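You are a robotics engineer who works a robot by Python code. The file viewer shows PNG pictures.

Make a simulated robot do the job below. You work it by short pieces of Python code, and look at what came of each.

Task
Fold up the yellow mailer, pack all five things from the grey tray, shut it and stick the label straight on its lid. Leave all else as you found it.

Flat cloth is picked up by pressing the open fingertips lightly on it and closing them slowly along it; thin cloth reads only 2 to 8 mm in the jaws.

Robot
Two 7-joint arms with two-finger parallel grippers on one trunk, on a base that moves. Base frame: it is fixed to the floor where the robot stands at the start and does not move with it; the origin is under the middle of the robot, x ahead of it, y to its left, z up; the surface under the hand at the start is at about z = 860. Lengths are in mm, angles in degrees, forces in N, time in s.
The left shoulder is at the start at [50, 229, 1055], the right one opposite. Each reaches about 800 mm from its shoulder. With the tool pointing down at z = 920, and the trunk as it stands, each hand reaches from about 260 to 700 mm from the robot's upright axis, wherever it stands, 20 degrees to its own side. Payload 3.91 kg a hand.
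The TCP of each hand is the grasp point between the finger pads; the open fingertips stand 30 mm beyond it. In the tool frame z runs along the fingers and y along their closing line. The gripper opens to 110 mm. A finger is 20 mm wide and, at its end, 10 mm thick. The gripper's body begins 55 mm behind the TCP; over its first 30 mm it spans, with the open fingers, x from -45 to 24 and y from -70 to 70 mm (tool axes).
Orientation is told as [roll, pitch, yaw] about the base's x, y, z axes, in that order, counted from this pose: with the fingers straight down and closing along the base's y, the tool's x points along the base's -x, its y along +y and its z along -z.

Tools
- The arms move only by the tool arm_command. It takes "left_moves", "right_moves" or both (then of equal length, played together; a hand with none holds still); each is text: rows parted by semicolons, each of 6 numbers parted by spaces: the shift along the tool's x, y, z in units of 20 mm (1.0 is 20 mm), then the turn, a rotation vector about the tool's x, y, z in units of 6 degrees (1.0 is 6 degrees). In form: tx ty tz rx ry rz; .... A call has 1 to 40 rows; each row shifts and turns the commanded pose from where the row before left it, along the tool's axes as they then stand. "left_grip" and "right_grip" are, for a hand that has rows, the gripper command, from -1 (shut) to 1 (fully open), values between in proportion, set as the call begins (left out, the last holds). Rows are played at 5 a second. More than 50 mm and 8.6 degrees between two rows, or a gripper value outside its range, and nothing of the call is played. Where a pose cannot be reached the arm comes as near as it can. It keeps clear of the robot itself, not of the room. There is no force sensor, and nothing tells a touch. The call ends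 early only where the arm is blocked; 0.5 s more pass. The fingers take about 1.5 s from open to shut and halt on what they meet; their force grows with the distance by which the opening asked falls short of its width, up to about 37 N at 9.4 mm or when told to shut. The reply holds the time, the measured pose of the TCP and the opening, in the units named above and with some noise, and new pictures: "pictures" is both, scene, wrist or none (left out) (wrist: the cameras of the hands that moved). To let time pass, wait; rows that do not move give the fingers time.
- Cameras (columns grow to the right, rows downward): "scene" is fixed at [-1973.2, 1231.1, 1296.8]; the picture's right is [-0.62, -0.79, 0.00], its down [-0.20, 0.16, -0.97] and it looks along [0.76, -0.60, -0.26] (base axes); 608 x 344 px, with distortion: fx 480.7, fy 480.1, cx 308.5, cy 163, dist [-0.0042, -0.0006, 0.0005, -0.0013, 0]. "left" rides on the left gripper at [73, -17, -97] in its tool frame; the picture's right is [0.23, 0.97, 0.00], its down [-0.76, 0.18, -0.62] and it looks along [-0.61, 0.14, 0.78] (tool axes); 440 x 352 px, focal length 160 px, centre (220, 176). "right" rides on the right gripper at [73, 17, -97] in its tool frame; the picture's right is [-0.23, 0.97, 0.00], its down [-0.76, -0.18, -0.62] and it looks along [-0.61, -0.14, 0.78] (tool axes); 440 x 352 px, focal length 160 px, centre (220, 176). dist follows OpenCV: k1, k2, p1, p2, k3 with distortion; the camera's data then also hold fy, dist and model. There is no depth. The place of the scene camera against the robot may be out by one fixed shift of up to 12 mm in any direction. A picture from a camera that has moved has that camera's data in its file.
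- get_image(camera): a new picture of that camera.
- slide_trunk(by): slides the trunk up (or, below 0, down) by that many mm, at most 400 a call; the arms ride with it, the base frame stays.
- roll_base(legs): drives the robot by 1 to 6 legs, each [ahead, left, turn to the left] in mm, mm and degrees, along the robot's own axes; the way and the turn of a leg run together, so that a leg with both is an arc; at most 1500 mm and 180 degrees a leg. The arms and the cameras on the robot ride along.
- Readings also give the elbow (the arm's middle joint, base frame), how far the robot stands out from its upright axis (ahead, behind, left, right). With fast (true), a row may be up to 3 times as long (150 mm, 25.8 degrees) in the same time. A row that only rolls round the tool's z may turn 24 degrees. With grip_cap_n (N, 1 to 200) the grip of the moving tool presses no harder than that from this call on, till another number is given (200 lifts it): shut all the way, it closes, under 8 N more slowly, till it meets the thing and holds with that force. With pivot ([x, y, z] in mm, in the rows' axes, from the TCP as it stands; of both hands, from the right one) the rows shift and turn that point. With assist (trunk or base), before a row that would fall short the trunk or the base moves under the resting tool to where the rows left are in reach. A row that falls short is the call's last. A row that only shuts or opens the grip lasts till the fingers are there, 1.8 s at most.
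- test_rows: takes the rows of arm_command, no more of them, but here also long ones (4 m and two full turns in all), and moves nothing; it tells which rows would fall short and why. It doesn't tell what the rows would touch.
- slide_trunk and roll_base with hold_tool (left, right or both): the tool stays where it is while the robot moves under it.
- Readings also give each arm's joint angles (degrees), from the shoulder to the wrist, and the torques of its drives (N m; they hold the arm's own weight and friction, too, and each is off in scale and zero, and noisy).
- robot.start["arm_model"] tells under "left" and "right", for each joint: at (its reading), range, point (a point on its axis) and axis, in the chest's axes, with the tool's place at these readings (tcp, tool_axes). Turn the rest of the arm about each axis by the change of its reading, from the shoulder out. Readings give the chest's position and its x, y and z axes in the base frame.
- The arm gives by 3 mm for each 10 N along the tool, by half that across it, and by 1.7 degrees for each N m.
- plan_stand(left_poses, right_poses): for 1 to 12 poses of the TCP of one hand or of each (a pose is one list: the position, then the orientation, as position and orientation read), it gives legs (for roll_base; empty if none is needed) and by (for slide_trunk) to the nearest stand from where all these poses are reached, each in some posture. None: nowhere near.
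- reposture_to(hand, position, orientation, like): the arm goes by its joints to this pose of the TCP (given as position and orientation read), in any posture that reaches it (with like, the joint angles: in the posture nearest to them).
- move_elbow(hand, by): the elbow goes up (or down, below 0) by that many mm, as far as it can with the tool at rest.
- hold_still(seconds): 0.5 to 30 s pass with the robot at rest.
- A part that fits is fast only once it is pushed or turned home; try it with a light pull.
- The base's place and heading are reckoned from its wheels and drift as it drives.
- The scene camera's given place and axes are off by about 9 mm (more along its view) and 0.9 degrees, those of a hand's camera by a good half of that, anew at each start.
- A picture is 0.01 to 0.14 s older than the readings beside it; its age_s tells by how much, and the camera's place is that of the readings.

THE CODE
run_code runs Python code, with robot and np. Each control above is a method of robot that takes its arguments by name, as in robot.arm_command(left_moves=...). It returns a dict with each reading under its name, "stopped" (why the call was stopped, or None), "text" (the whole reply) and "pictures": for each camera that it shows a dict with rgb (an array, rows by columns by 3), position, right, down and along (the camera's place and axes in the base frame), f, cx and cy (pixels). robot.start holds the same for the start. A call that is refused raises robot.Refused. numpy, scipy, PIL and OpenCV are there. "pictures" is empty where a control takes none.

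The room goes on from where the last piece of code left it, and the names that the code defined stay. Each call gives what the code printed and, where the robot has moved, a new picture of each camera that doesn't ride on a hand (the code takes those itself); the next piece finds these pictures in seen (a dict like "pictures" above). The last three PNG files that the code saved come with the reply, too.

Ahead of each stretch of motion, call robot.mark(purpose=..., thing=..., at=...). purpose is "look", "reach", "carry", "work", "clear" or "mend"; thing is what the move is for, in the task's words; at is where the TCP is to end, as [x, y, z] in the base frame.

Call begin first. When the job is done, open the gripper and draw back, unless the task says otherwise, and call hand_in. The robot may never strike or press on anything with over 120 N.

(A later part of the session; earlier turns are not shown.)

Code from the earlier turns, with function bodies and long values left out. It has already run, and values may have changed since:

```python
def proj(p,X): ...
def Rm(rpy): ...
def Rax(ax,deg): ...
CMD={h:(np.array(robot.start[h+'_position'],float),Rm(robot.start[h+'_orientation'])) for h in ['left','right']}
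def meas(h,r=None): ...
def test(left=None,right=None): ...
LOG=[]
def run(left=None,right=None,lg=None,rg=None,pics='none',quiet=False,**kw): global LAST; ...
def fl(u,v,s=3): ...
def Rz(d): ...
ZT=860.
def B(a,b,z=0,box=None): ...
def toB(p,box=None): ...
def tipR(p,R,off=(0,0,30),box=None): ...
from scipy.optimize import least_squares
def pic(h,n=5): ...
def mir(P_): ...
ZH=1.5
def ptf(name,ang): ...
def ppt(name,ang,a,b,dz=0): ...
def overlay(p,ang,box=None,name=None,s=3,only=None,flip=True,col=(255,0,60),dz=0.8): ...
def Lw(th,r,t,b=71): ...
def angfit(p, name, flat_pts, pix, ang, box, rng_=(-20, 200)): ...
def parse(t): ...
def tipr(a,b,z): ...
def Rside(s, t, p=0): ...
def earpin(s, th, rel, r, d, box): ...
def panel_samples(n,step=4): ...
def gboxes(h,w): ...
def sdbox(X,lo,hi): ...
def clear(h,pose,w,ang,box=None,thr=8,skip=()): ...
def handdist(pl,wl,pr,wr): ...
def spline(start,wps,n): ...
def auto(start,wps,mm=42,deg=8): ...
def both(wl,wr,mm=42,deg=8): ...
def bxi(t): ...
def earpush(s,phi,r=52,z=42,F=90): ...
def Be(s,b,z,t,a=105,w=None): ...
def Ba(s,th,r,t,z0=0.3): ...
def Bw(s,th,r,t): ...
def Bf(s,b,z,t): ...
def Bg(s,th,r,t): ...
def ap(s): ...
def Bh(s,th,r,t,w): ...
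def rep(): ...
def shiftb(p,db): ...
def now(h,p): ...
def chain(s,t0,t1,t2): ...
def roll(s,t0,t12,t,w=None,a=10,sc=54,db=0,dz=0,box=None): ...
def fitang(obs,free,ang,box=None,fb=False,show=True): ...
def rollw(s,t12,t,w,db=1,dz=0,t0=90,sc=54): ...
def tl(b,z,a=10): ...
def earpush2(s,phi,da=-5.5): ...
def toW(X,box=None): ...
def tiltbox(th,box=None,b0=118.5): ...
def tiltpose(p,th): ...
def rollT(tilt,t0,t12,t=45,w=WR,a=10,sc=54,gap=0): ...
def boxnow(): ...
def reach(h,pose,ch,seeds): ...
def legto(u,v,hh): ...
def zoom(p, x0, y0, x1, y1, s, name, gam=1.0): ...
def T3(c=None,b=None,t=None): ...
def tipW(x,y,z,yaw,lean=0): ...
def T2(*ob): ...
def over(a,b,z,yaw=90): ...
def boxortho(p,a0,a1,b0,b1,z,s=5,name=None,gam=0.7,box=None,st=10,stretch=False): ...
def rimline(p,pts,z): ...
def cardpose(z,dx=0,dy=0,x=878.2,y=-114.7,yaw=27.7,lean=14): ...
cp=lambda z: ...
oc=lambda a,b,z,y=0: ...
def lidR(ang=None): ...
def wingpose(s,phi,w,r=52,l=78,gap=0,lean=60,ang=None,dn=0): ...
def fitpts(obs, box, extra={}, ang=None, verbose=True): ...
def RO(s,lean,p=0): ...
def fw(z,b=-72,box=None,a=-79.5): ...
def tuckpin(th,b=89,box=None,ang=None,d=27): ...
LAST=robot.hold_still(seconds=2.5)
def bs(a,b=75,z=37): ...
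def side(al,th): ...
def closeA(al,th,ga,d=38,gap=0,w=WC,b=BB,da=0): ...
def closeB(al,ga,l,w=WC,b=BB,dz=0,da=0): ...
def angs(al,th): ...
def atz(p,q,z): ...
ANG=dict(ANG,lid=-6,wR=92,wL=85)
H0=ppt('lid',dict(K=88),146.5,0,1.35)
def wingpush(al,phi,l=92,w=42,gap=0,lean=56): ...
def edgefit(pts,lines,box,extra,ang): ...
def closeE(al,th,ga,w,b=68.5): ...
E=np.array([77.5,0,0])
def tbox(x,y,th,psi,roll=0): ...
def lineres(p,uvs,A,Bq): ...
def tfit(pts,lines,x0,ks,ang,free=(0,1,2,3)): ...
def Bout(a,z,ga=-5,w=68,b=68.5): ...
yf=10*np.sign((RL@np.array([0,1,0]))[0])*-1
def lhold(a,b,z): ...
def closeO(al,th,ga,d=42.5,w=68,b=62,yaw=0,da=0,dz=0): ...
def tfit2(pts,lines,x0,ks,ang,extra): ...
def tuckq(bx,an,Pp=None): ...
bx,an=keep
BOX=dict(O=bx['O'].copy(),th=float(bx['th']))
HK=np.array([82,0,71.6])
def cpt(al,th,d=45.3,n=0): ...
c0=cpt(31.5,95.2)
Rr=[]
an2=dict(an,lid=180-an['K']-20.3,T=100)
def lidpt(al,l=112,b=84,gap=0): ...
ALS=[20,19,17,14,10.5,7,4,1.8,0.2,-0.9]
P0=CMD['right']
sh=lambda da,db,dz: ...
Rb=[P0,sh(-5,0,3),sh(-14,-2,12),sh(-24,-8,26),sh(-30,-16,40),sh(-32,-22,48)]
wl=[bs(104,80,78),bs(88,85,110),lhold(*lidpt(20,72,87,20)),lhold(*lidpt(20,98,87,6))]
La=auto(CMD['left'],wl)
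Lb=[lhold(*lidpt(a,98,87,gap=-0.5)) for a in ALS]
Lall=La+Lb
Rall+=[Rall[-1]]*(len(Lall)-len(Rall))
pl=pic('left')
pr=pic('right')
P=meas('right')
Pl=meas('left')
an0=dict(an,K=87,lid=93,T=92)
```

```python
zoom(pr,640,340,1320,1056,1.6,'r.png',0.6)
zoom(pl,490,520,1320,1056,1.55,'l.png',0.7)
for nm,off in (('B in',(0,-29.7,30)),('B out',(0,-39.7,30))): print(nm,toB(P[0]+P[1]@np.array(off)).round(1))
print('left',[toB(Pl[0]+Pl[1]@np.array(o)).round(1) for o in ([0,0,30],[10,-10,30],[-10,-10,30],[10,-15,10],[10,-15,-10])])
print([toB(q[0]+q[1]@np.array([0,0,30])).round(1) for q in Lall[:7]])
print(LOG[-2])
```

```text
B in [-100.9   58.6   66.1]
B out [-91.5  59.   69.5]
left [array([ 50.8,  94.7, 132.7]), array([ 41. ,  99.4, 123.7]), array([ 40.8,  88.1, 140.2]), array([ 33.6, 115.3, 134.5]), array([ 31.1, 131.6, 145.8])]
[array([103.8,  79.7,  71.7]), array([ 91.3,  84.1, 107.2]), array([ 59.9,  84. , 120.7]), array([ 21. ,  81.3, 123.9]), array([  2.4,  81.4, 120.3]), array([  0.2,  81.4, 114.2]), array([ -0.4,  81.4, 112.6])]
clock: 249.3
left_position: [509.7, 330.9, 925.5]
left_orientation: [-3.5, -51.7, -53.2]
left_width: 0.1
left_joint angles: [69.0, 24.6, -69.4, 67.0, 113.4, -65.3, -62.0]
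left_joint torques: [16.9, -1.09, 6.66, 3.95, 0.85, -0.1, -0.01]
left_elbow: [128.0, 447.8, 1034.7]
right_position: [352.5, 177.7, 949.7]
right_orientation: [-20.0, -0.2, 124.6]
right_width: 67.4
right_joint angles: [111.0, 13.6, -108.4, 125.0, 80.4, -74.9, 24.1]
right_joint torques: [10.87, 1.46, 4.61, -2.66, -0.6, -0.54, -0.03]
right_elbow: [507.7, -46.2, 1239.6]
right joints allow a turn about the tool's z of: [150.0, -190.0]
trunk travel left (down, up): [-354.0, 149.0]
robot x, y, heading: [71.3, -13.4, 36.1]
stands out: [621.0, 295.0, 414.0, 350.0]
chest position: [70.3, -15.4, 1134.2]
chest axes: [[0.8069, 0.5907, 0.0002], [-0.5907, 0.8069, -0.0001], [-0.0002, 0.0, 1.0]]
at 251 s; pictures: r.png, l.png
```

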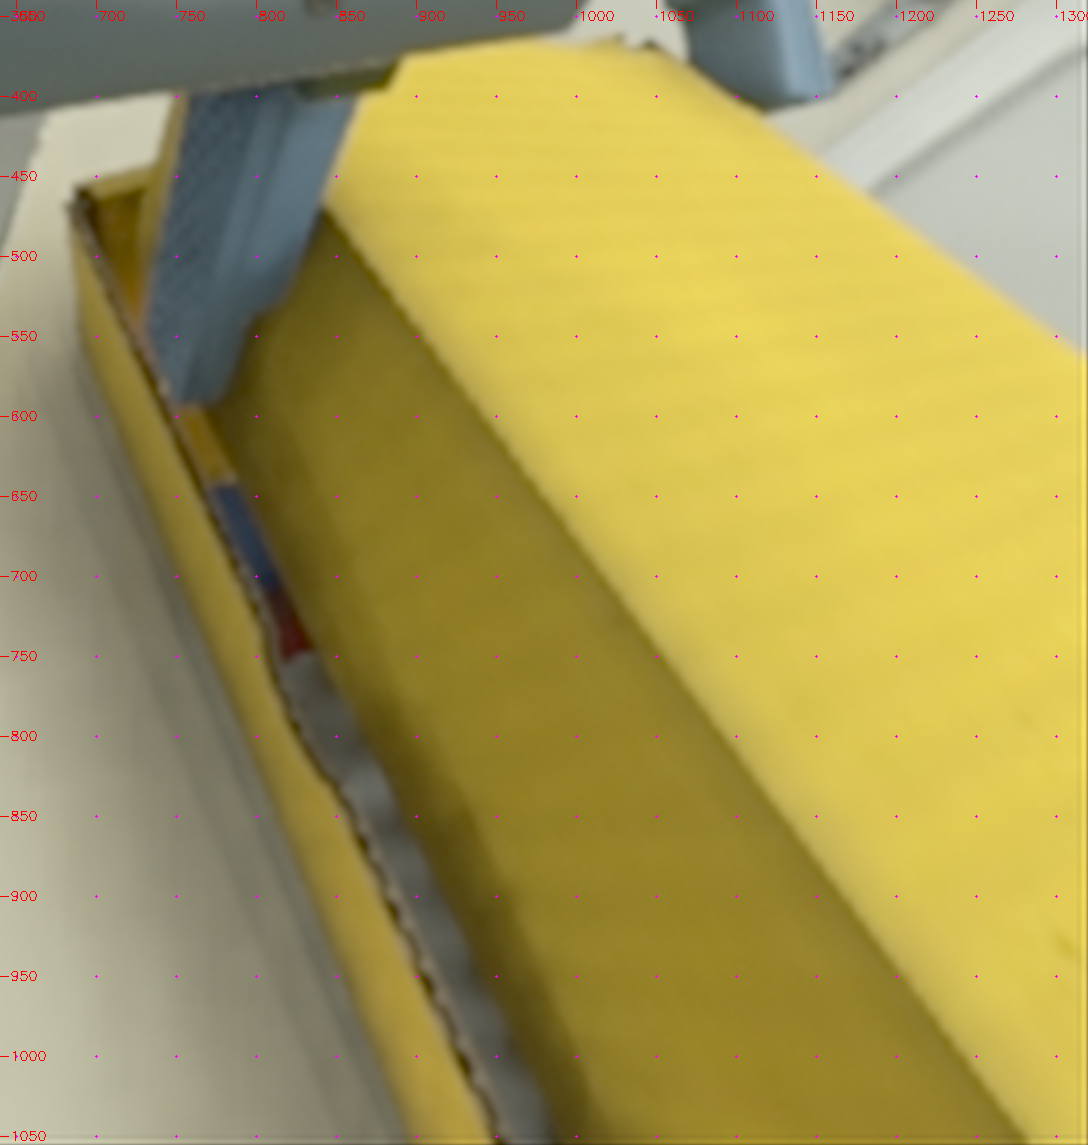

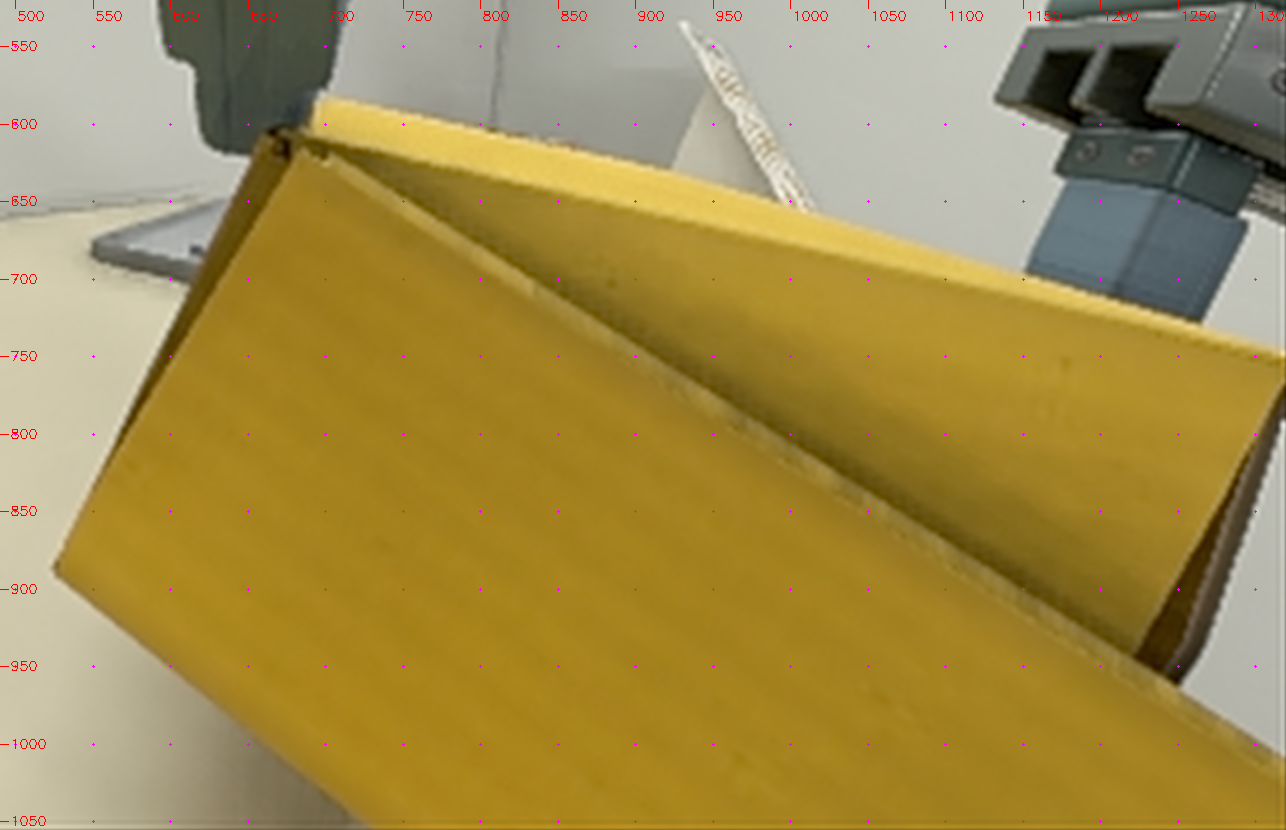

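```python
EF=np.array([-77.5,0,0])
def fbox(x,y,th,psi,roll,dz):
    R=Rz(th)@Rax([1,0,0],roll+1e-9)@Rax([0,1,0],-psi+1e-9); return dict(O=np.array([x,y,ZT+dz])+Rz(th)@EF-R@EF,th=th,R=R)
pts=[(pl,(683,617),'oL',(77.5,188,-1.35)),(pl,(525,887),'oL',(77.5,117,-1.35)),(pl,(659,606),'K',(146.5,115.3,-1.35)),(pl,(694,582),'lid',(147,-106,-1.35)),
     (pr,(685,465),'F',(-146,115.3,0)),(pr,(690,562),'oL',(-77.5,117,-1.35)),(pr,(1047,369),'K',(146.5,115.3,-1.35))]
lines=[(pl,[(690,607),(1000,682),(1300,757)],'lid',(149,107,-1.35),(288,107,-1.35)),
       (pl,[(850,638),(1150,697)],'lid',(294,-106,-1.35),(294,106,-1.35)) ,
       (pl,[(800,690),(1050,851),(1315,1030)],'oL',(77.5,188,-1.35),(-77.5,188,-1.35)),
       (pl,[(600,950),(728,1053)],'oL',(77.5,117,-1.35),(-77.5,117,-1.35)),
       (pl,[(1300,822),(1265,935)],'T',(294,103,-1.35),(340,102,-1.35)),
       (pl,[(1310,782),(1225,935)],'wL',(288,106,-1.35),(268,168,-1.35)),
       (pr,[(772,603),(788,640),(837,747)],'T',(356,-85,-1.35),(356,85,-1.35)),
       (pr,[(846,470),(1050,750),(1280,1052)],'T',(294,-85,-1.35),(294,85,-1.35)),
       (pr,[(1120,412),(1318,562)],'K',(146.5,-85,-1.35),(146.5,85,-1.35)),
       (pr,[(720,535),(790,690),(890,905),(955,1050)],'F',(-146,-115,0),(-146,115,0)),
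       (pr,[(770,750),(900,1050)],'base',(-77.5,-115,-1.35),(-77.5,115,-1.35))]
del lines[1]
def mk(y): return fbox(*y[:6]),dict(ANG,lid=y[6],T=y[7],K=y[8],F=y[9])
def r(y):
    b_,a_=mk(y); o=[proj(p,toW(ppt(n,a_,*q),b_))[0]-fl(*uv) for p,uv,n,q in pts]
    o+=[lineres(p,uvs,toW(ppt(n,a_,*q0),b_),toW(ppt(n,a_,*q1),b_)) for p,uvs,n,q0,q1 in lines]
    return np.concatenate(o+[[y[5]*0.5]])
s=least_squares(r,[*BOX['O'][:2],BOX['th'],20,0,0,75,100,86,88],loss='soft_l1',f_scale=2); y=s.x; tb,an3=mk(y)
print(y.round(1),'rel',toB([y[0],y[1],ZT]).round(1),round(y[2]-BOX['th'],1),'alpha',round(180-y[6]-y[8],1)); print(s.fun.round(1))
overlay(pr,an3,tb,'r.png'); overlay(pl,an3,tb,'l.png')
tl=lambda X:tb['R'].T@(X-tb['O'])
for nm,off in (('B in',(0,-29.7,30)),('B out',(0,-39.7,30))):
    q=tl(P[0]+P[1]@np.array(off)); R_,t_=ptf('T',an3); print(nm,q.round(1),(R_.T@(q-t_)-[294,0,ZH]).round(1))
print('left',[tl(Pl[0]+Pl[1]@np.array(o)).round(1) for o in ([0,0,30],[10,-10,30],[-10,-10,30],[10,-15,10],[10,-15,-10])])
print('tuck tip',ppt('T',an3,356,0,-1.35).round(1),'crease',ppt('T',an3,294,0,0).round(1),'front top inner',ppt('F',an3,-146,50,1.35).round(1),'hinge',ppt('K',an3,146.5,0,0).round(1))
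```

```text
[ 4.938e+02  2.057e+02  4.040e+01  2.500e+01 -1.000e-01 -1.000e-01
  7.610e+01  9.910e+01  8.480e+01  8.730e+01] rel [15.6  6.3  0. ] 6.2 alpha 19.1
[-0.  -1.6  1.3 -1.1 -0.2 -0.6 -2.5  0.3 -0.1 -2.5 -0.8  0.2 -2.8  1.4
 -0.   1.   2.8 -1.7 -0.9  2.2 -0.5  0.4  2.8  1.  -1.8 -1.7  0.3 -0.5
 -2.1  1.7  0.1  1.1 -0.2 -2.3  1.5  0.5 -0.1 -1.3 -0.4  0.8 -0. ]
B in [-79.2  64.5  73.9] [ 49.1  64.5 -14.1]
B out [-69.3  63.8  73. ] [48.2 63.8 -4.2]
left [array([89.2, 83.9, 69. ]), array([77. , 89.7, 64.7]), array([82.7, 78.4, 80.2]), array([ 76.4, 106.3,  76.9]), array([ 80.5, 122.8,  87.5])]
tuck tip [-68.9   0.   58.9] crease [-56.8   0.  119.8] front top inner [-78.1  50.   71.3] hinge [82.6  0.  71.5]
at 251 s; pictures: r.png, l.png
```

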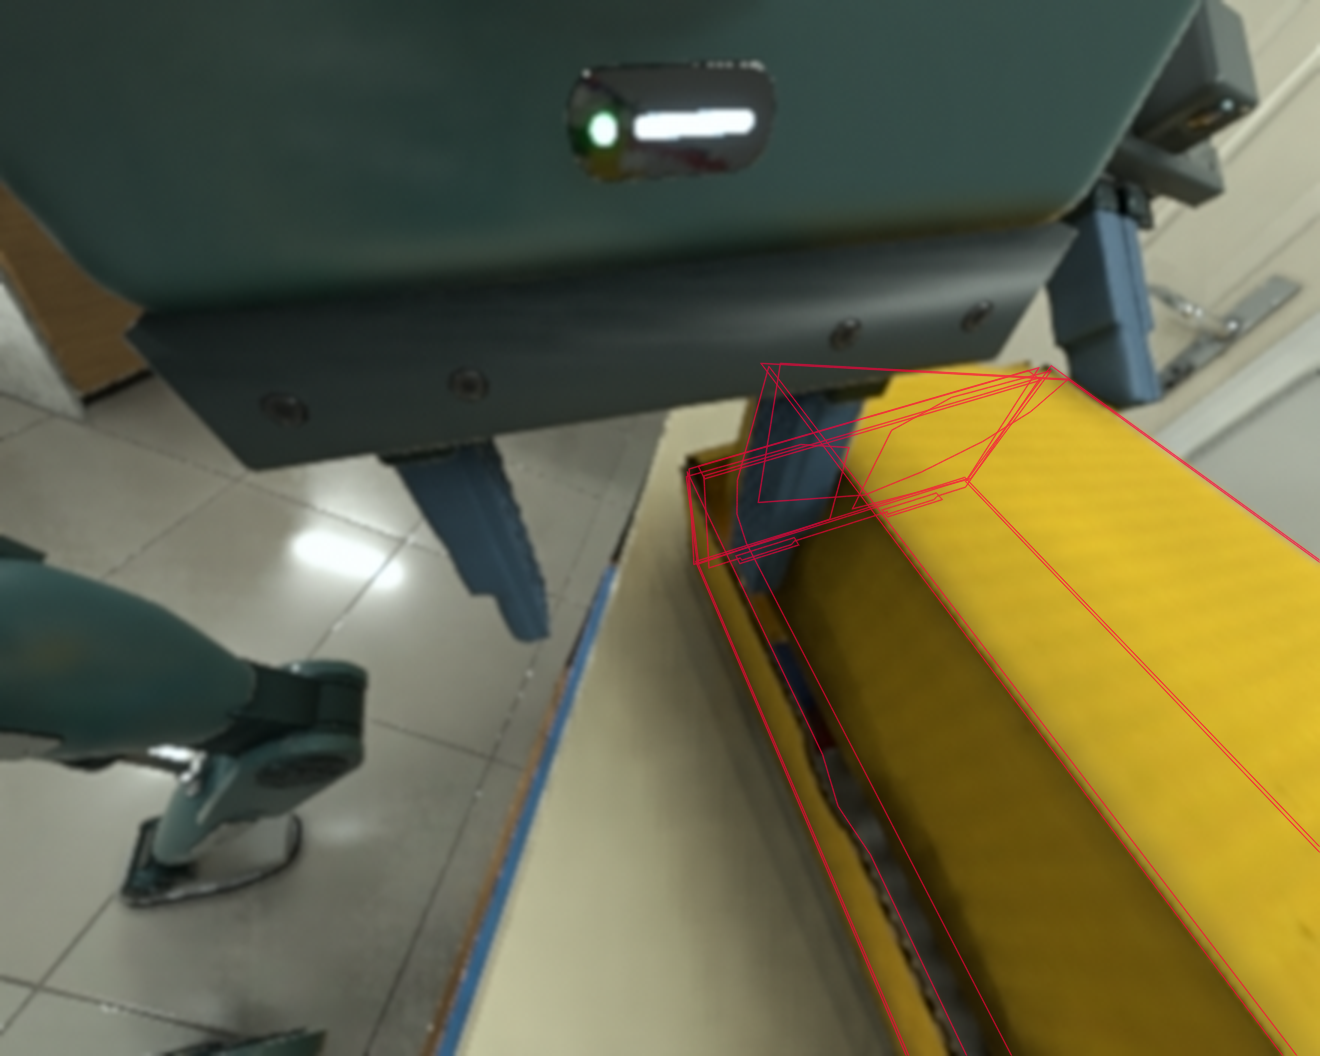

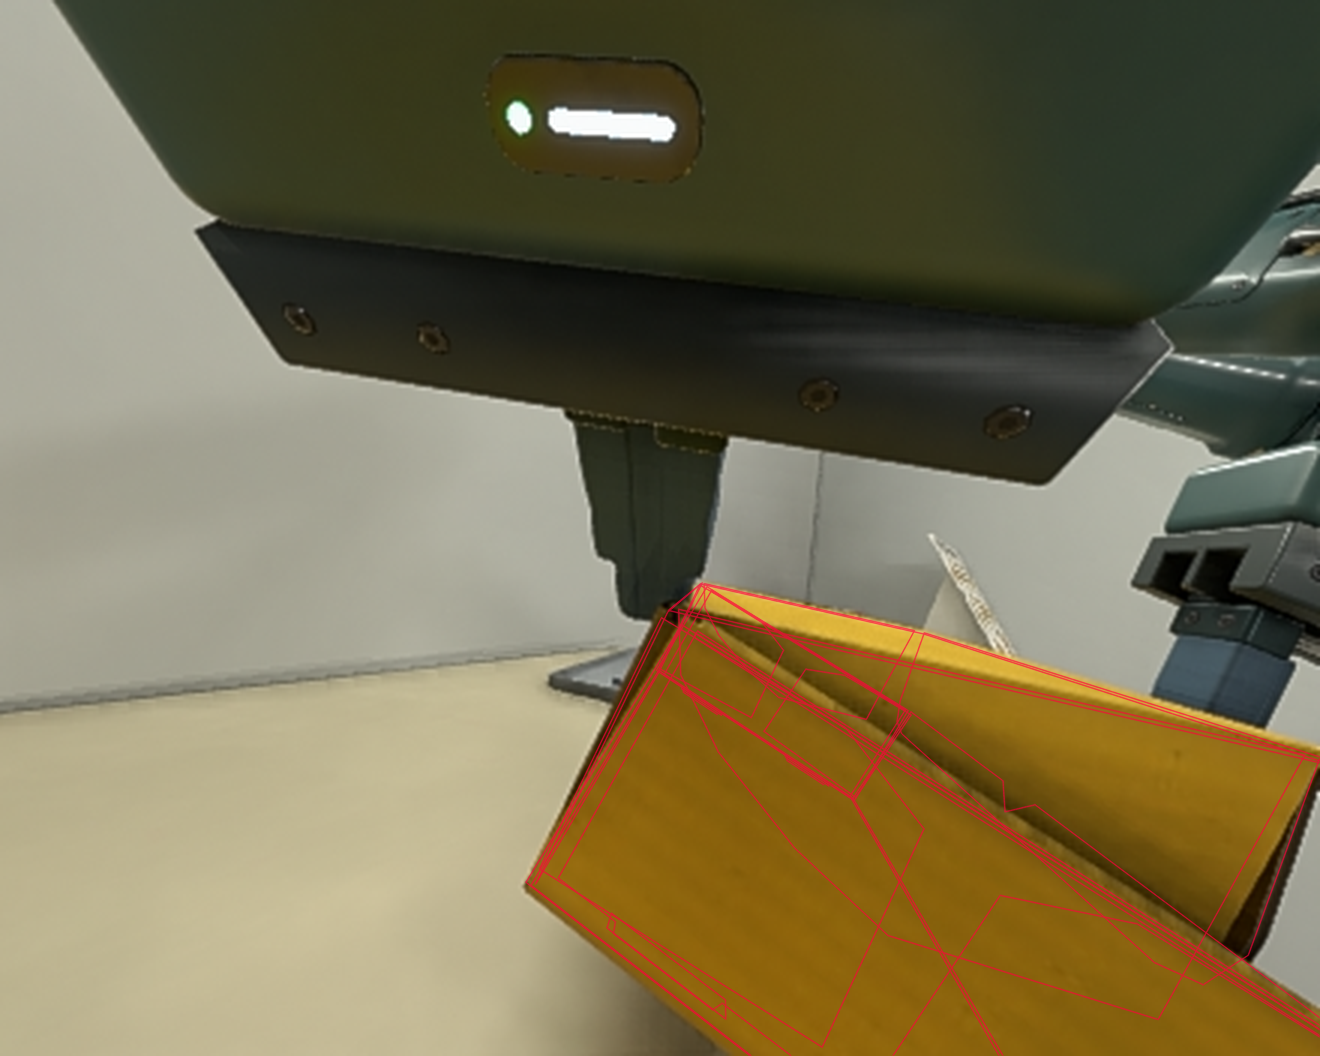

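```python
pr2=pic('right',10)
zoom(pr2,730,580,1030,1056,2.4,'r.png',0.5)
cam=tl(pr['position']); print('cam',cam.round(1))
def rayb(p,uv,z,box):
    u,v=fl(*uv); d=p['along']+p['right']*(u-p['cx'])/p['f']+p['down']*(v-p['cy'])/p['f']
    R=box.get('R',Rz(box['th'])); c=R.T@(p['position']-box['O']); d=R.T@d; return (c+d*(z-c[2])/d[2]).round(1)
for uv,z in (((773,643),14),((788,640),14),((803,712),35),((822,705),35),((815,755),43),((837,747),43),((868,835),43),((890,830),43),((958,1045),43),((985,1040),43)): print(uv,z,rayb(pr,uv,z,tb))
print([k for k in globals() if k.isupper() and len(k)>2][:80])
```

```text
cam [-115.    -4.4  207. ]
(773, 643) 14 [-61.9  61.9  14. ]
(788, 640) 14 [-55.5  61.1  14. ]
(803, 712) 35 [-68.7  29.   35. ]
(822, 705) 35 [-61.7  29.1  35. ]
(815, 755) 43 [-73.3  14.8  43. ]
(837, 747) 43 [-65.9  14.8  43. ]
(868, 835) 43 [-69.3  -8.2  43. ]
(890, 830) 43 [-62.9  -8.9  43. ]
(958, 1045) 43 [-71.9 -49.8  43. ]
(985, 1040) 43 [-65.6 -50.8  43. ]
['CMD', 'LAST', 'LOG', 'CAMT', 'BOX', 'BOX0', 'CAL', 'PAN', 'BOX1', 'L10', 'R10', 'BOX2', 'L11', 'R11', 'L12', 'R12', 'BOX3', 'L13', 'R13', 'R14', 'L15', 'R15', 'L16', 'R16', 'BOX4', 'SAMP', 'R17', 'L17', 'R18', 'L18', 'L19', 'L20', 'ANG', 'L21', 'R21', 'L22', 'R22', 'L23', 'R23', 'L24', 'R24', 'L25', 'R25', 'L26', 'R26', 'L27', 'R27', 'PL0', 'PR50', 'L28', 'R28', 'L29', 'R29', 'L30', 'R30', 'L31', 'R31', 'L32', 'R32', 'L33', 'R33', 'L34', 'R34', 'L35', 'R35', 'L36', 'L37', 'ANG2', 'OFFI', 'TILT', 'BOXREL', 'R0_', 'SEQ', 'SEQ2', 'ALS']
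at 251 s; pictures: r.png
```

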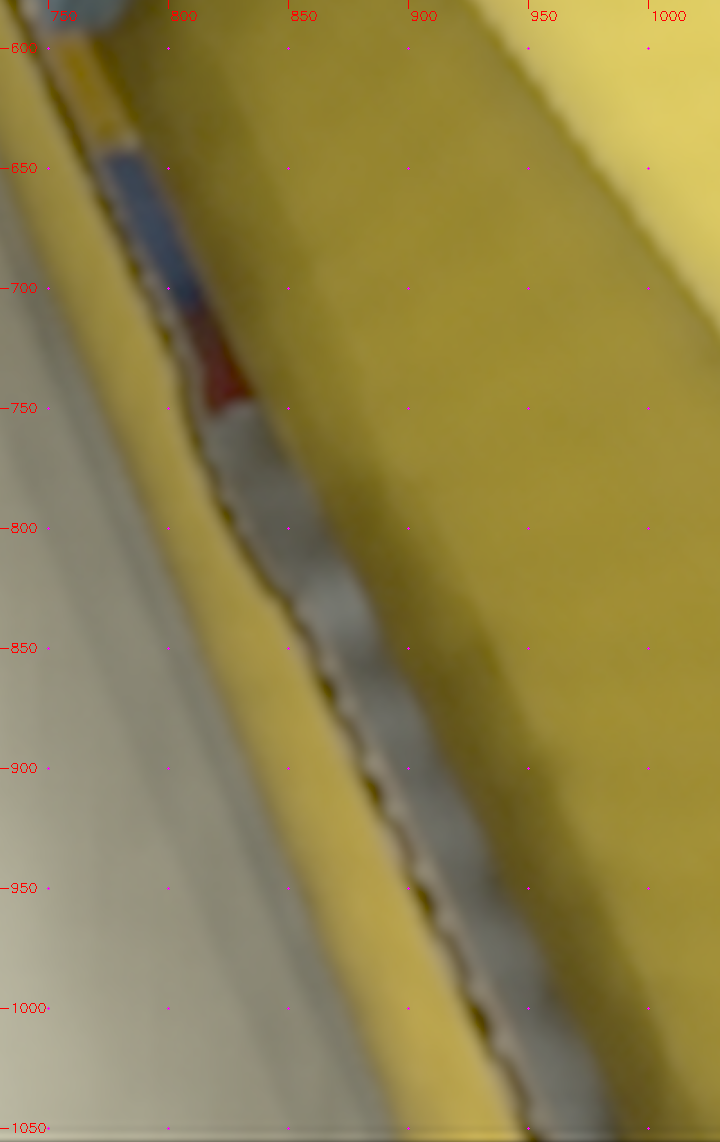

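```python
CMD['left']=meas('left'); CMD['right']=meas('right'); P=CMD['right']; Pl=CMD['left']
oB=np.array([0,-39.7,30]); oL=np.array([10,-10,30.])
qB=tl(P[0]+P[1]@oB); qL=tl(Pl[0]+Pl[1]@oL)
PS=[23,19.5,15.5,11.5,8,5,2.8,1.2,0]
Ll=[];Rr=[]
for ps in PS:
    f=1-ps/25; b_=fbox(y[0],y[1],y[2],ps,0,0)
    Rr.append((toW(qB+f*np.array([1.5,0,3]),b_)-P[1]@oB,P[1]))
    Ll.append((toW(qL+f*np.array([0,0,-2.5]),b_)-Pl[1]@oL,Pl[1]))
BX=dict(O=np.array([y[0],y[1],ZT]),th=float(y[2]))
print(toB(Rr[-1][0]+Rr[-1][1]@oB,BX).round(1),toB(Ll[-1][0]+Ll[-1][1]@oL,BX).round(1),(Rr[0][0]-P[0]).round(1),(Ll[0][0]-Pl[0]).round(1))
print(clear('left',Ll[-1],0,an3,BX,thr=6),clear('right',Rr[-1],59.4,an3,BX,thr=6))
t=test(Ll,Rr)
if 'every row' in t['text']:
    robot.mark(purpose='mend',thing='yellow mailer, back down on its base',at=Ll[-1][0].round().tolist())
    run(Ll,Rr)
    BOX=BX
    pl=pic('left'); pr=pic('right'); P=meas('right'); Pl=meas('left')
    overlay(pr,an3,BOX,'r.png'); overlay(pl,an3,BOX,'l.png')
```

```text
[-67.8  63.8  76. ] [77.  89.7 62.2] [1.9 1.5 1.1] [ 3.3  2.6 -3.9]
[('K', 'f+0', 3.6), ('K', 'f+1', 4.7), ('K', 'f-0', -3.7), ('K', 'f-1', 2.6), ('lid', 'f+0', 3.6), ('lid', 'f+1', 4.6), ('lid', 'f-0', -3.8), ('lid', 'f-1', -0.7), ('sL', 'f-0', 5.7), ('sL', 'f-1', 4.1), ('iL', 'f-0', 5.7), ('iL', 'f-1', 4.1), ('wL', 'f-0', -0.1), ('wL', 'f-1', -0.8)] [('F', 'f-0', 2.2), ('T', 'f-0', 2.7)]
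every row is in reach
left t=253.0 [484.5 338.9 950.1] [6.1, -56.1, -55.7] w 0.1 err [-3.7 -4.8  2. ] [-1.2  0.6 -0.4] q [65, 34, -66, 82, 111, -57, -58]
right t=253.0 [361.9 183.5 951.4] [-19.2, 0.0, 126.1] w 59.9 err [-0.6  1.2  0.6] [-0.4  0.5 -0.2] q [110, 15, -108, 123, 81, -75, 19]
at 253 s; pictures: scene, r.png, l.png
```

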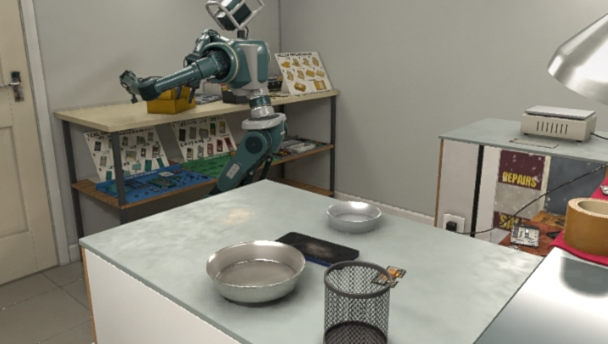

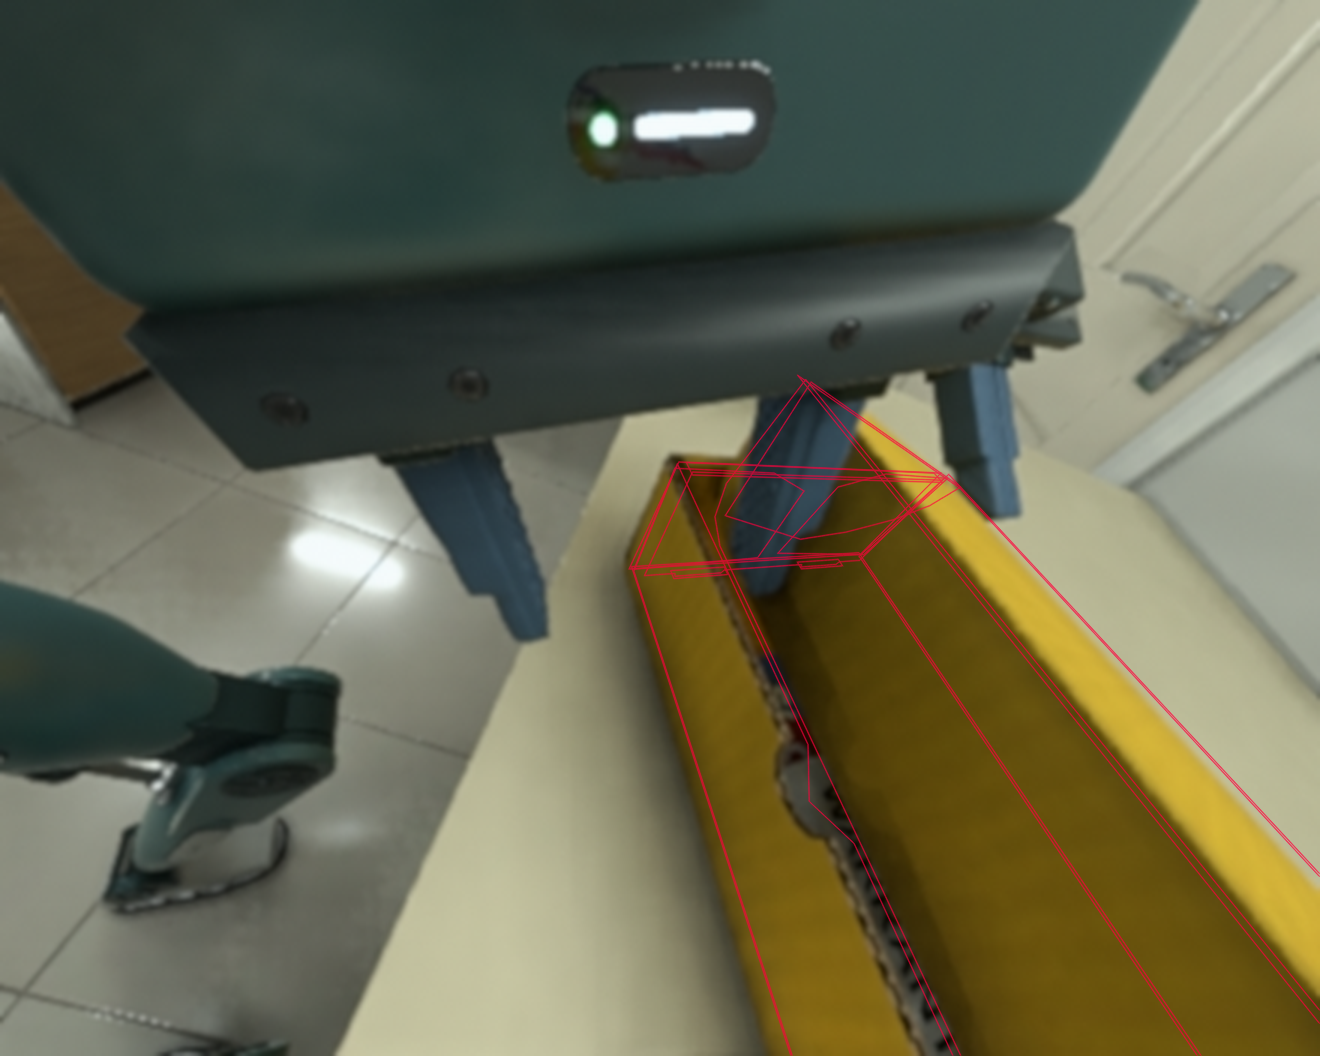

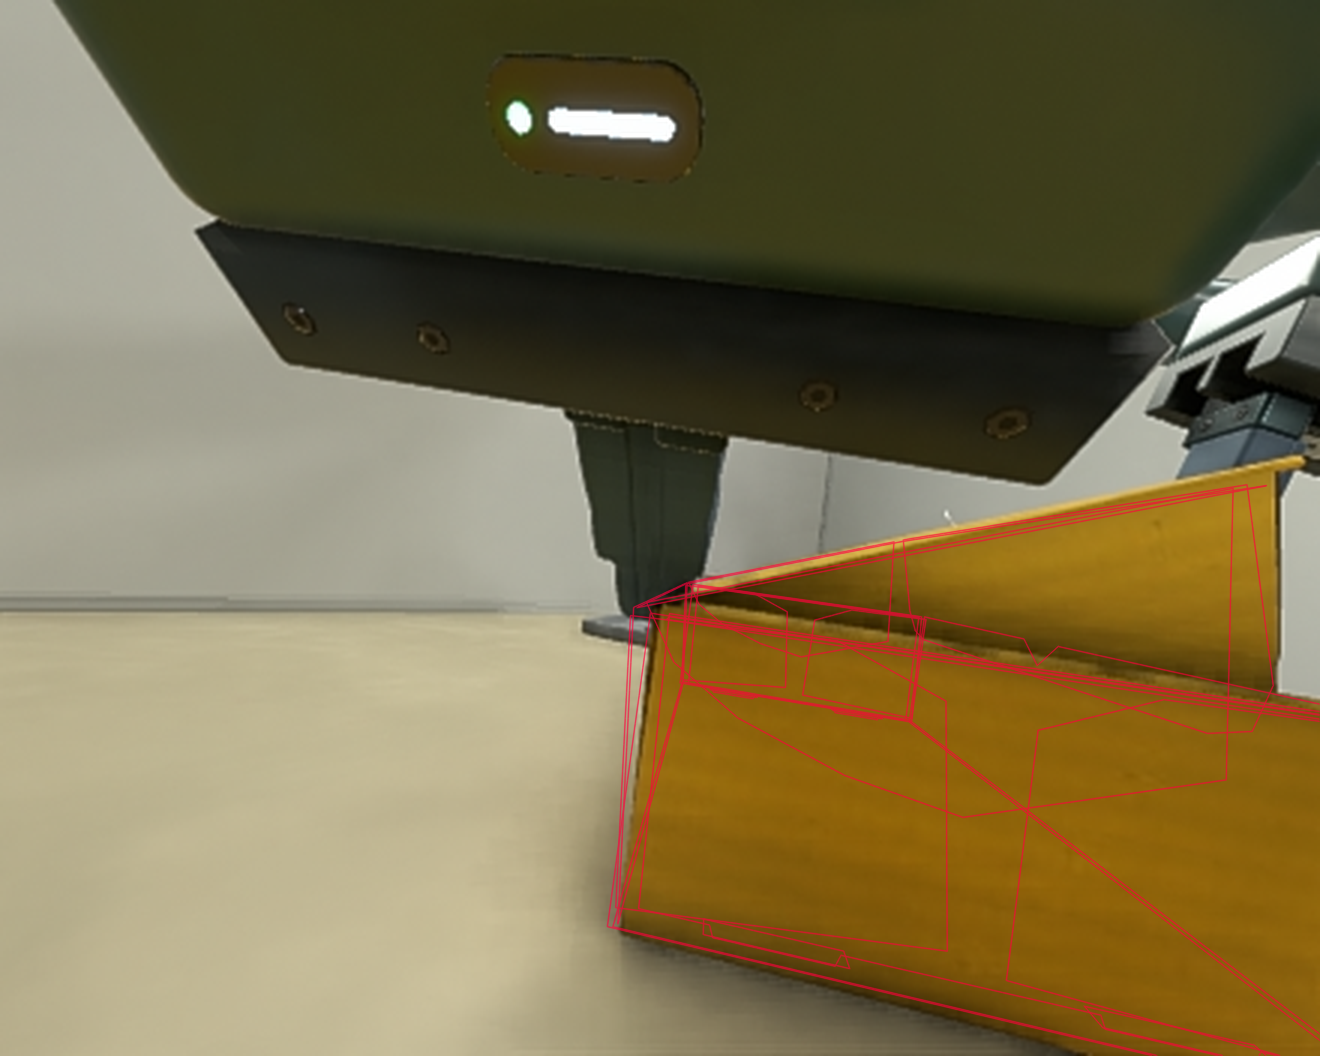

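```python
zoom(pr,600,380,1320,1056,1.6,'r.png',0.6)
zoom(pl,560,420,1320,1056,1.6,'l.png',0.7)
```

```text
at 253 s; pictures: r.png, l.png
```

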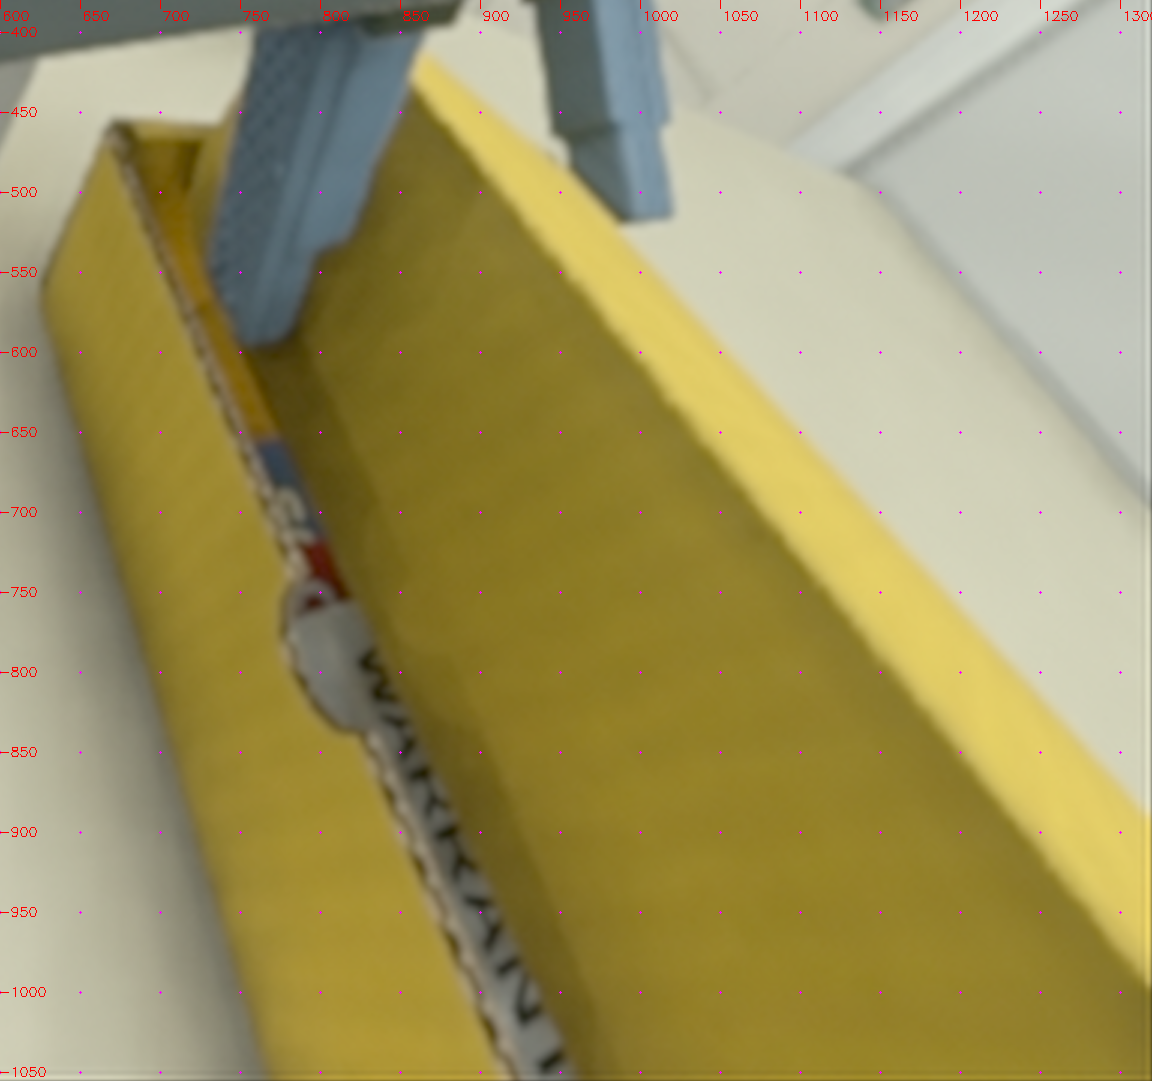

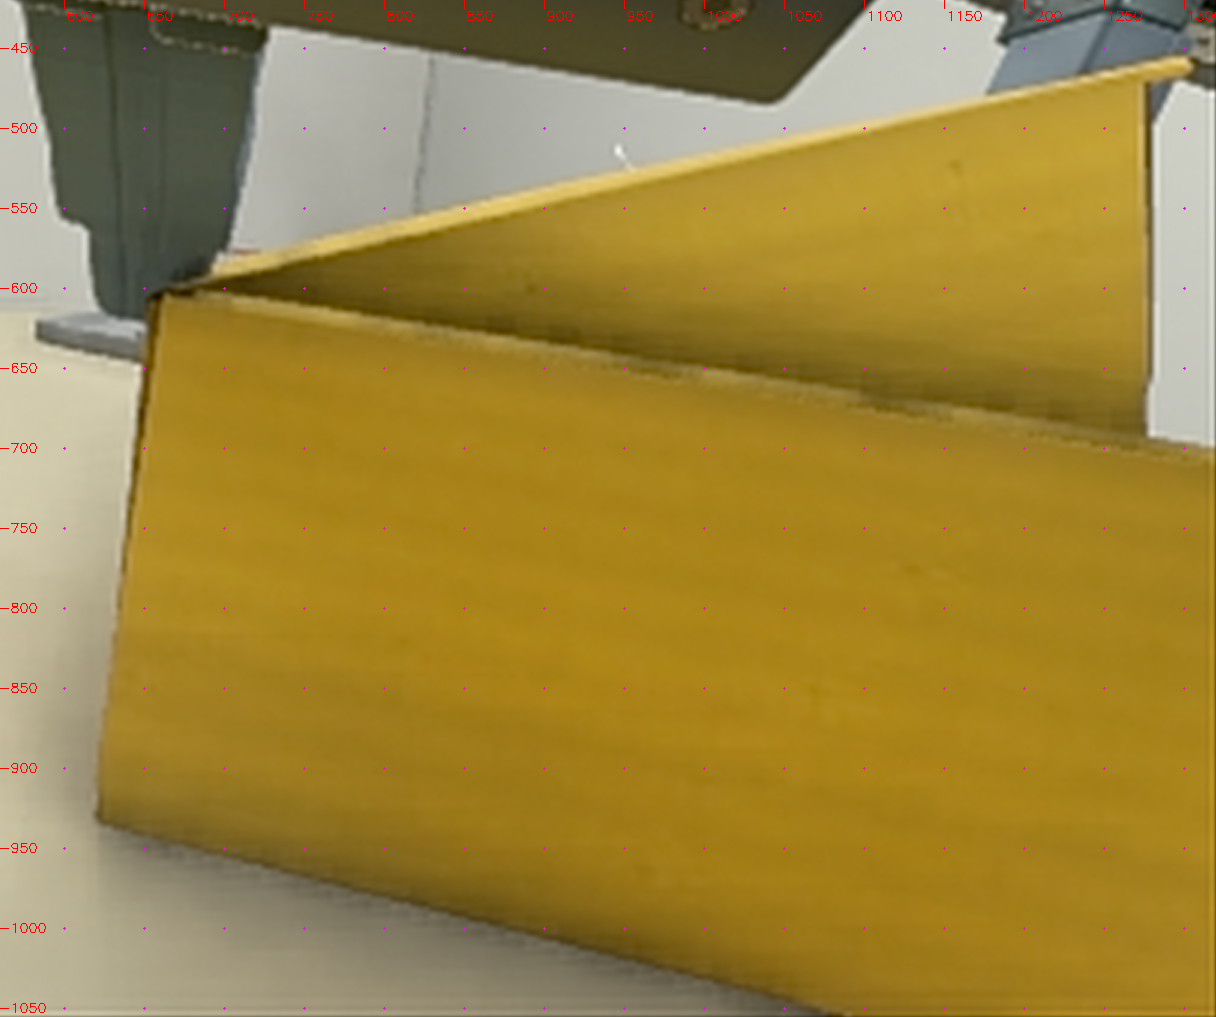

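```python
pts=[(pl,(661,604),'oL',(77.5,188,-1.35)),(pl,(620,932),'oL',(77.5,117,-1.35)),(pr,(670,460),'F',(-146,115.3,0)),(pr,(625,560),'oL',(-77.5,117,-1.35)),(pr,(786,742),'F',(-146,11,0)),(pr,(832,838),'F',(-146,-11,0)),(pl,(652,603),'K',(146.5,115.3,-1.35)),(pl,(1303,463),'lid',(294,106,-1.35))]
lines=[(pl,[(750,579),(1000,526),(1250,472)],'lid',(149,107,-1.35),(288,107,-1.35)),
       (pl,[(900,644),(1315,711)],'oL',(77.5,188,-1.35),(-77.5,188,-1.35)),
       (pl,[(800,981),(1080,1053)],'oL',(77.5,117,-1.35),(-77.5,117,-1.35)),
       (pl,[(1280,520),(1279,640)],'T',(294,103,-1.35),(340,102,-1.35)),
       (pr,[(772,650),(820,757),(962,1052)],'T',(356,-85,-1.35),(356,85,-1.35)),
       (pr,[(860,438),(1100,728),(1318,995)],'T',(294,-85,-1.35),(294,85,-1.35)),
       (pr,[(985,517),(1318,888)],'K',(146.5,-85,-1.35),(146.5,85,-1.35)),
       (pr,[(705,550),(752,657),(870,925),(926,1052)],'F',(-146,-115,0),(-146,115,0)),
       (pr,[(690,790),(768,1052)],'base',(-77.5,-115,-1.35),(-77.5,115,-1.35))]
def tuckq(bx,an,Pp=None,w=59.9):
    Pp=Pp or P; R_,t_=ptf('T',an); q=toB(Pp[0]+Pp[1]@np.array((0,-w/2-10,30)),bx); return R_.T@(q-t_)-[294,0,ZH]
bx,an=tfit2(pts,lines,[*BOX['O'][:2],BOX['th'],73,100,87,87],['lid','T','K','F'],dict(ANG),lambda b,a:np.array([(tuckq(b,a)[2]+0.7)*2]))
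print(tuckq(bx,an).round(1),'tuck tip',ppt('T',an,356,0,-1.35).round(1),'crease',ppt('T',an,294,0,0).round(1),'front top inner',ppt('F',an,-146,50,1.35).round(1),'hinge',ppt('K',an,146.5,0,0).round(1))
for nm,off in (('B in',(0,-30,30)),('B out',(0,-40,30)),('B in +x',(10,-30,30)),('B in -x',(-10,-30,30))): print(nm,toB(P[0]+P[1]@np.array(off),bx).round(1))
print('left',[toB(Pl[0]+Pl[1]@np.array(o),bx).round(1) for o in ([0,0,30],[10,-10,30],[-10,-10,30],[10,-15,10],[10,-15,-10])])
overlay(pr,an,bx,'r.png')
print({k:[(j['range'] if isinstance(j,dict) else j) for j in v] if isinstance(v,list) else None for k,v in robot.start['arm_model']['right'].items()} if False else robot.start['arm_model']['right'])
```

```text
fit [490.7 203.4  39.6  71.3 105.9  87.7  87. ] rel [-3.9  0.2  0. ] -0.8 alpha 21.0 
res [ 0.4 -2.2  1.4 -1.2  0.7 -0.4  0.8 -1.4 -1.4 -0.5 -0.6 -2.   0.8 -2.
  4.1  2.3 -0.5  0.9  2.  -1.   0.3 -0.2  0.4  2.2  4.2 -0.4 -1.   0.4
  0.   1.1  1.4  0.4 -0.7 -0.4 -0.2  0.3  0.6  0.4  0.6 -1.4]
[48.8 63.9 -1.4] tuck tip [-65.5   0.   63.1] crease [-58.6   0.  124.7] front top inner [-78.6  50.   71.3] hinge [79.   0.  71.7]
B in [-73.7  64.5  72.9]
B out [-64.3  63.9  76.2]
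B in +x [-74.4  54.5  72.9]
B in -x [-73.1  74.4  72.9]
left [array([82.5, 83.4, 73.5]), array([73.1, 89. , 64.6]), array([72. , 77.9, 81.2]), array([ 67.5, 105.6,  75.4]), array([ 66.9, 122.3,  86.5])]
{'at': [107.47, 7.82, -83.45, 85.27, -73.26, 99.98, -100.01], 'range': [[-66.0, 170.0], [-23.0, 147.0], [-147.0, 147.0], [2.0, 144.0], [-164.0, 164.0], [-115.0, 115.0], [-172.0, 172.0]], 'point': [[50.0, -164.6, 0.0], [50.0, -229.0, 0.0], [137.9, -241.7, 27.7], [344.8, -251.5, 95.2], [380.1, -162.8, 117.5], [415.2, 35.1, 152.9], [415.3, 35.1, 97.9]], 'axis': [[0.0, -1.0, 0.0], [0.3002, 0.0, -0.9539], [0.945, -0.1361, 0.2974], [-0.313, -0.1129, 0.943], [0.1724, 0.9697, 0.1733], [-0.9845, 0.1751, -0.0005], [0.0005, 0.0, -1.0]], 'slides': [False, False, False, False, False, False, False], 'tcp': [415.3, 35.1, -37.1], 'tool_axes': [[-1.0, 0.0013, -0.0005], [0.0013, 1.0, 0.0], [0.0005, 0.0, -1.0]]}
at 253 s; pictures: r.png
```

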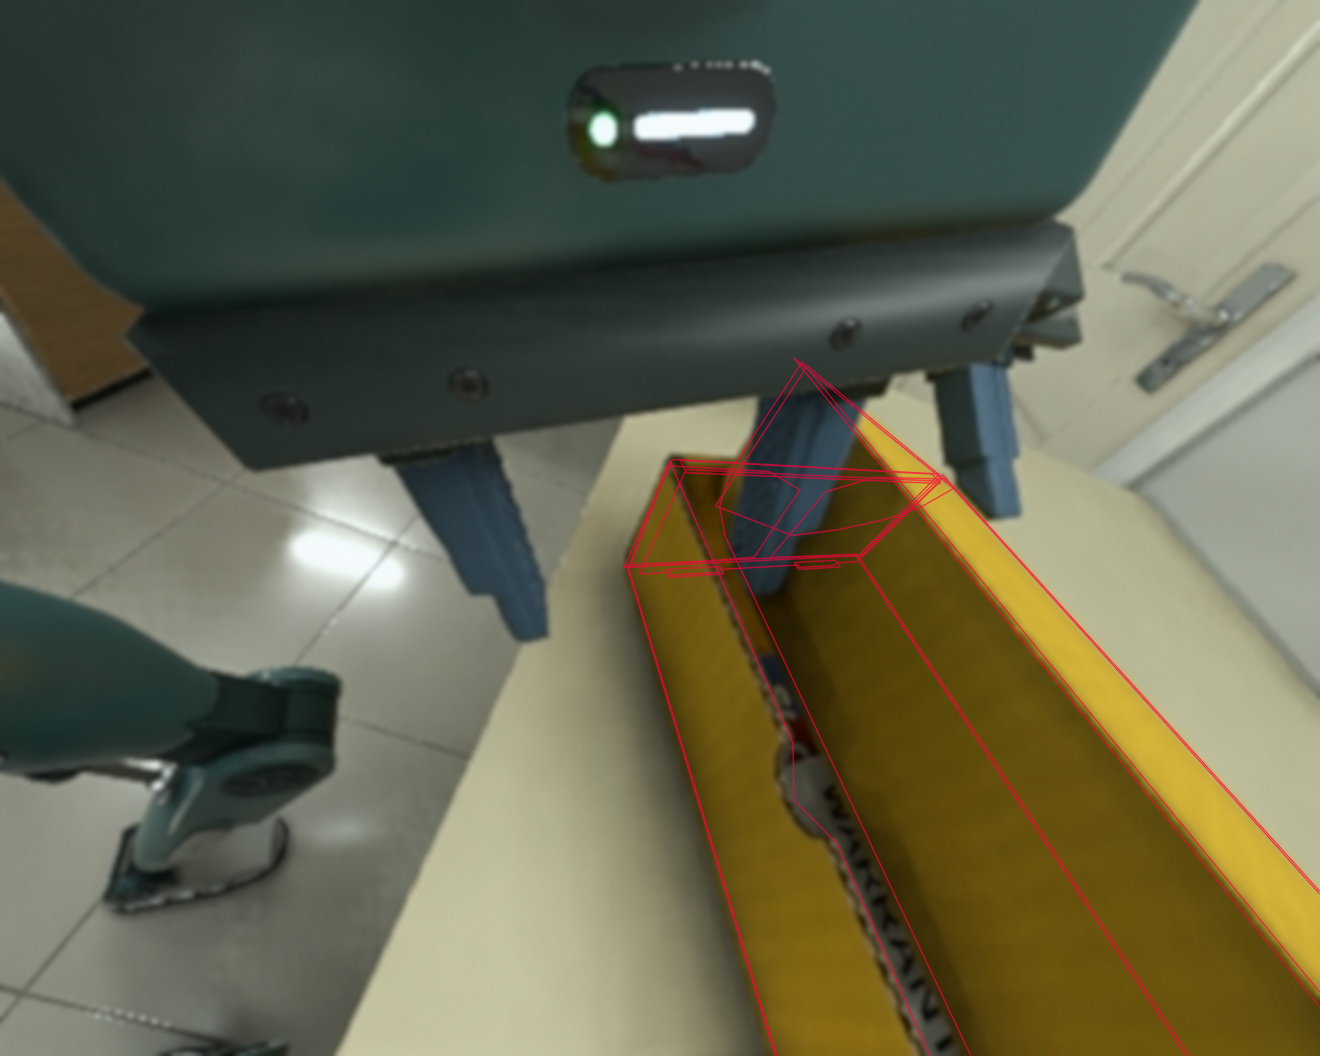

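```python
BOX=dict(O=bx['O'].copy(),th=float(bx['th']))
print(LAST['text'][:400])
def Rg(ga): return Rax([0,1,0],-ga+1e-9)@Rm([0,0,90])
def Bin(a,z,ga,w,b=64.5): return tipR((a,b,z),Rg(ga),(0,-w/2,30))
def tilt(pose,psi):
    Rw=Rz(BOX['th'])@Rax([0,1,0],psi+1e-9)@Rz(-BOX['th']); e=B(*E); return (e+Rw@(pose[0]-e),Rw@pose[1])
pin=Bin(-78.1,61.5,3,2.7)
path=[Bin(-75,67,15,60),Bin(-75.5,61.5,8,60),pin]+[tilt(pin,p) for p in range(5,41,5)]
t=test(None,path)
```

```text
clock: 253.0
left_position: [484.5, 338.9, 950.1]
left_orientation: [6.1, -56.1, -55.7]
left_width: 0.1
left_joint angles: [65.4, 33.8, -65.9, 81.5, 110.7, -56.7, -57.6]
left_joint torques: [13.11, -1.04, 5.4, 3.5, 0.34, -0.23, -0.12]
left_elbow: [81.5, 471.9, 1031.5]
right_position: [361.9, 183.5, 951.4]
right_orientation: [-19.2, 0.0, 126.1]
right_width: 59.9
right_joint angles: [110.3, 14.8, -1
every row is in reach
at 253 s; pictures: scene
```

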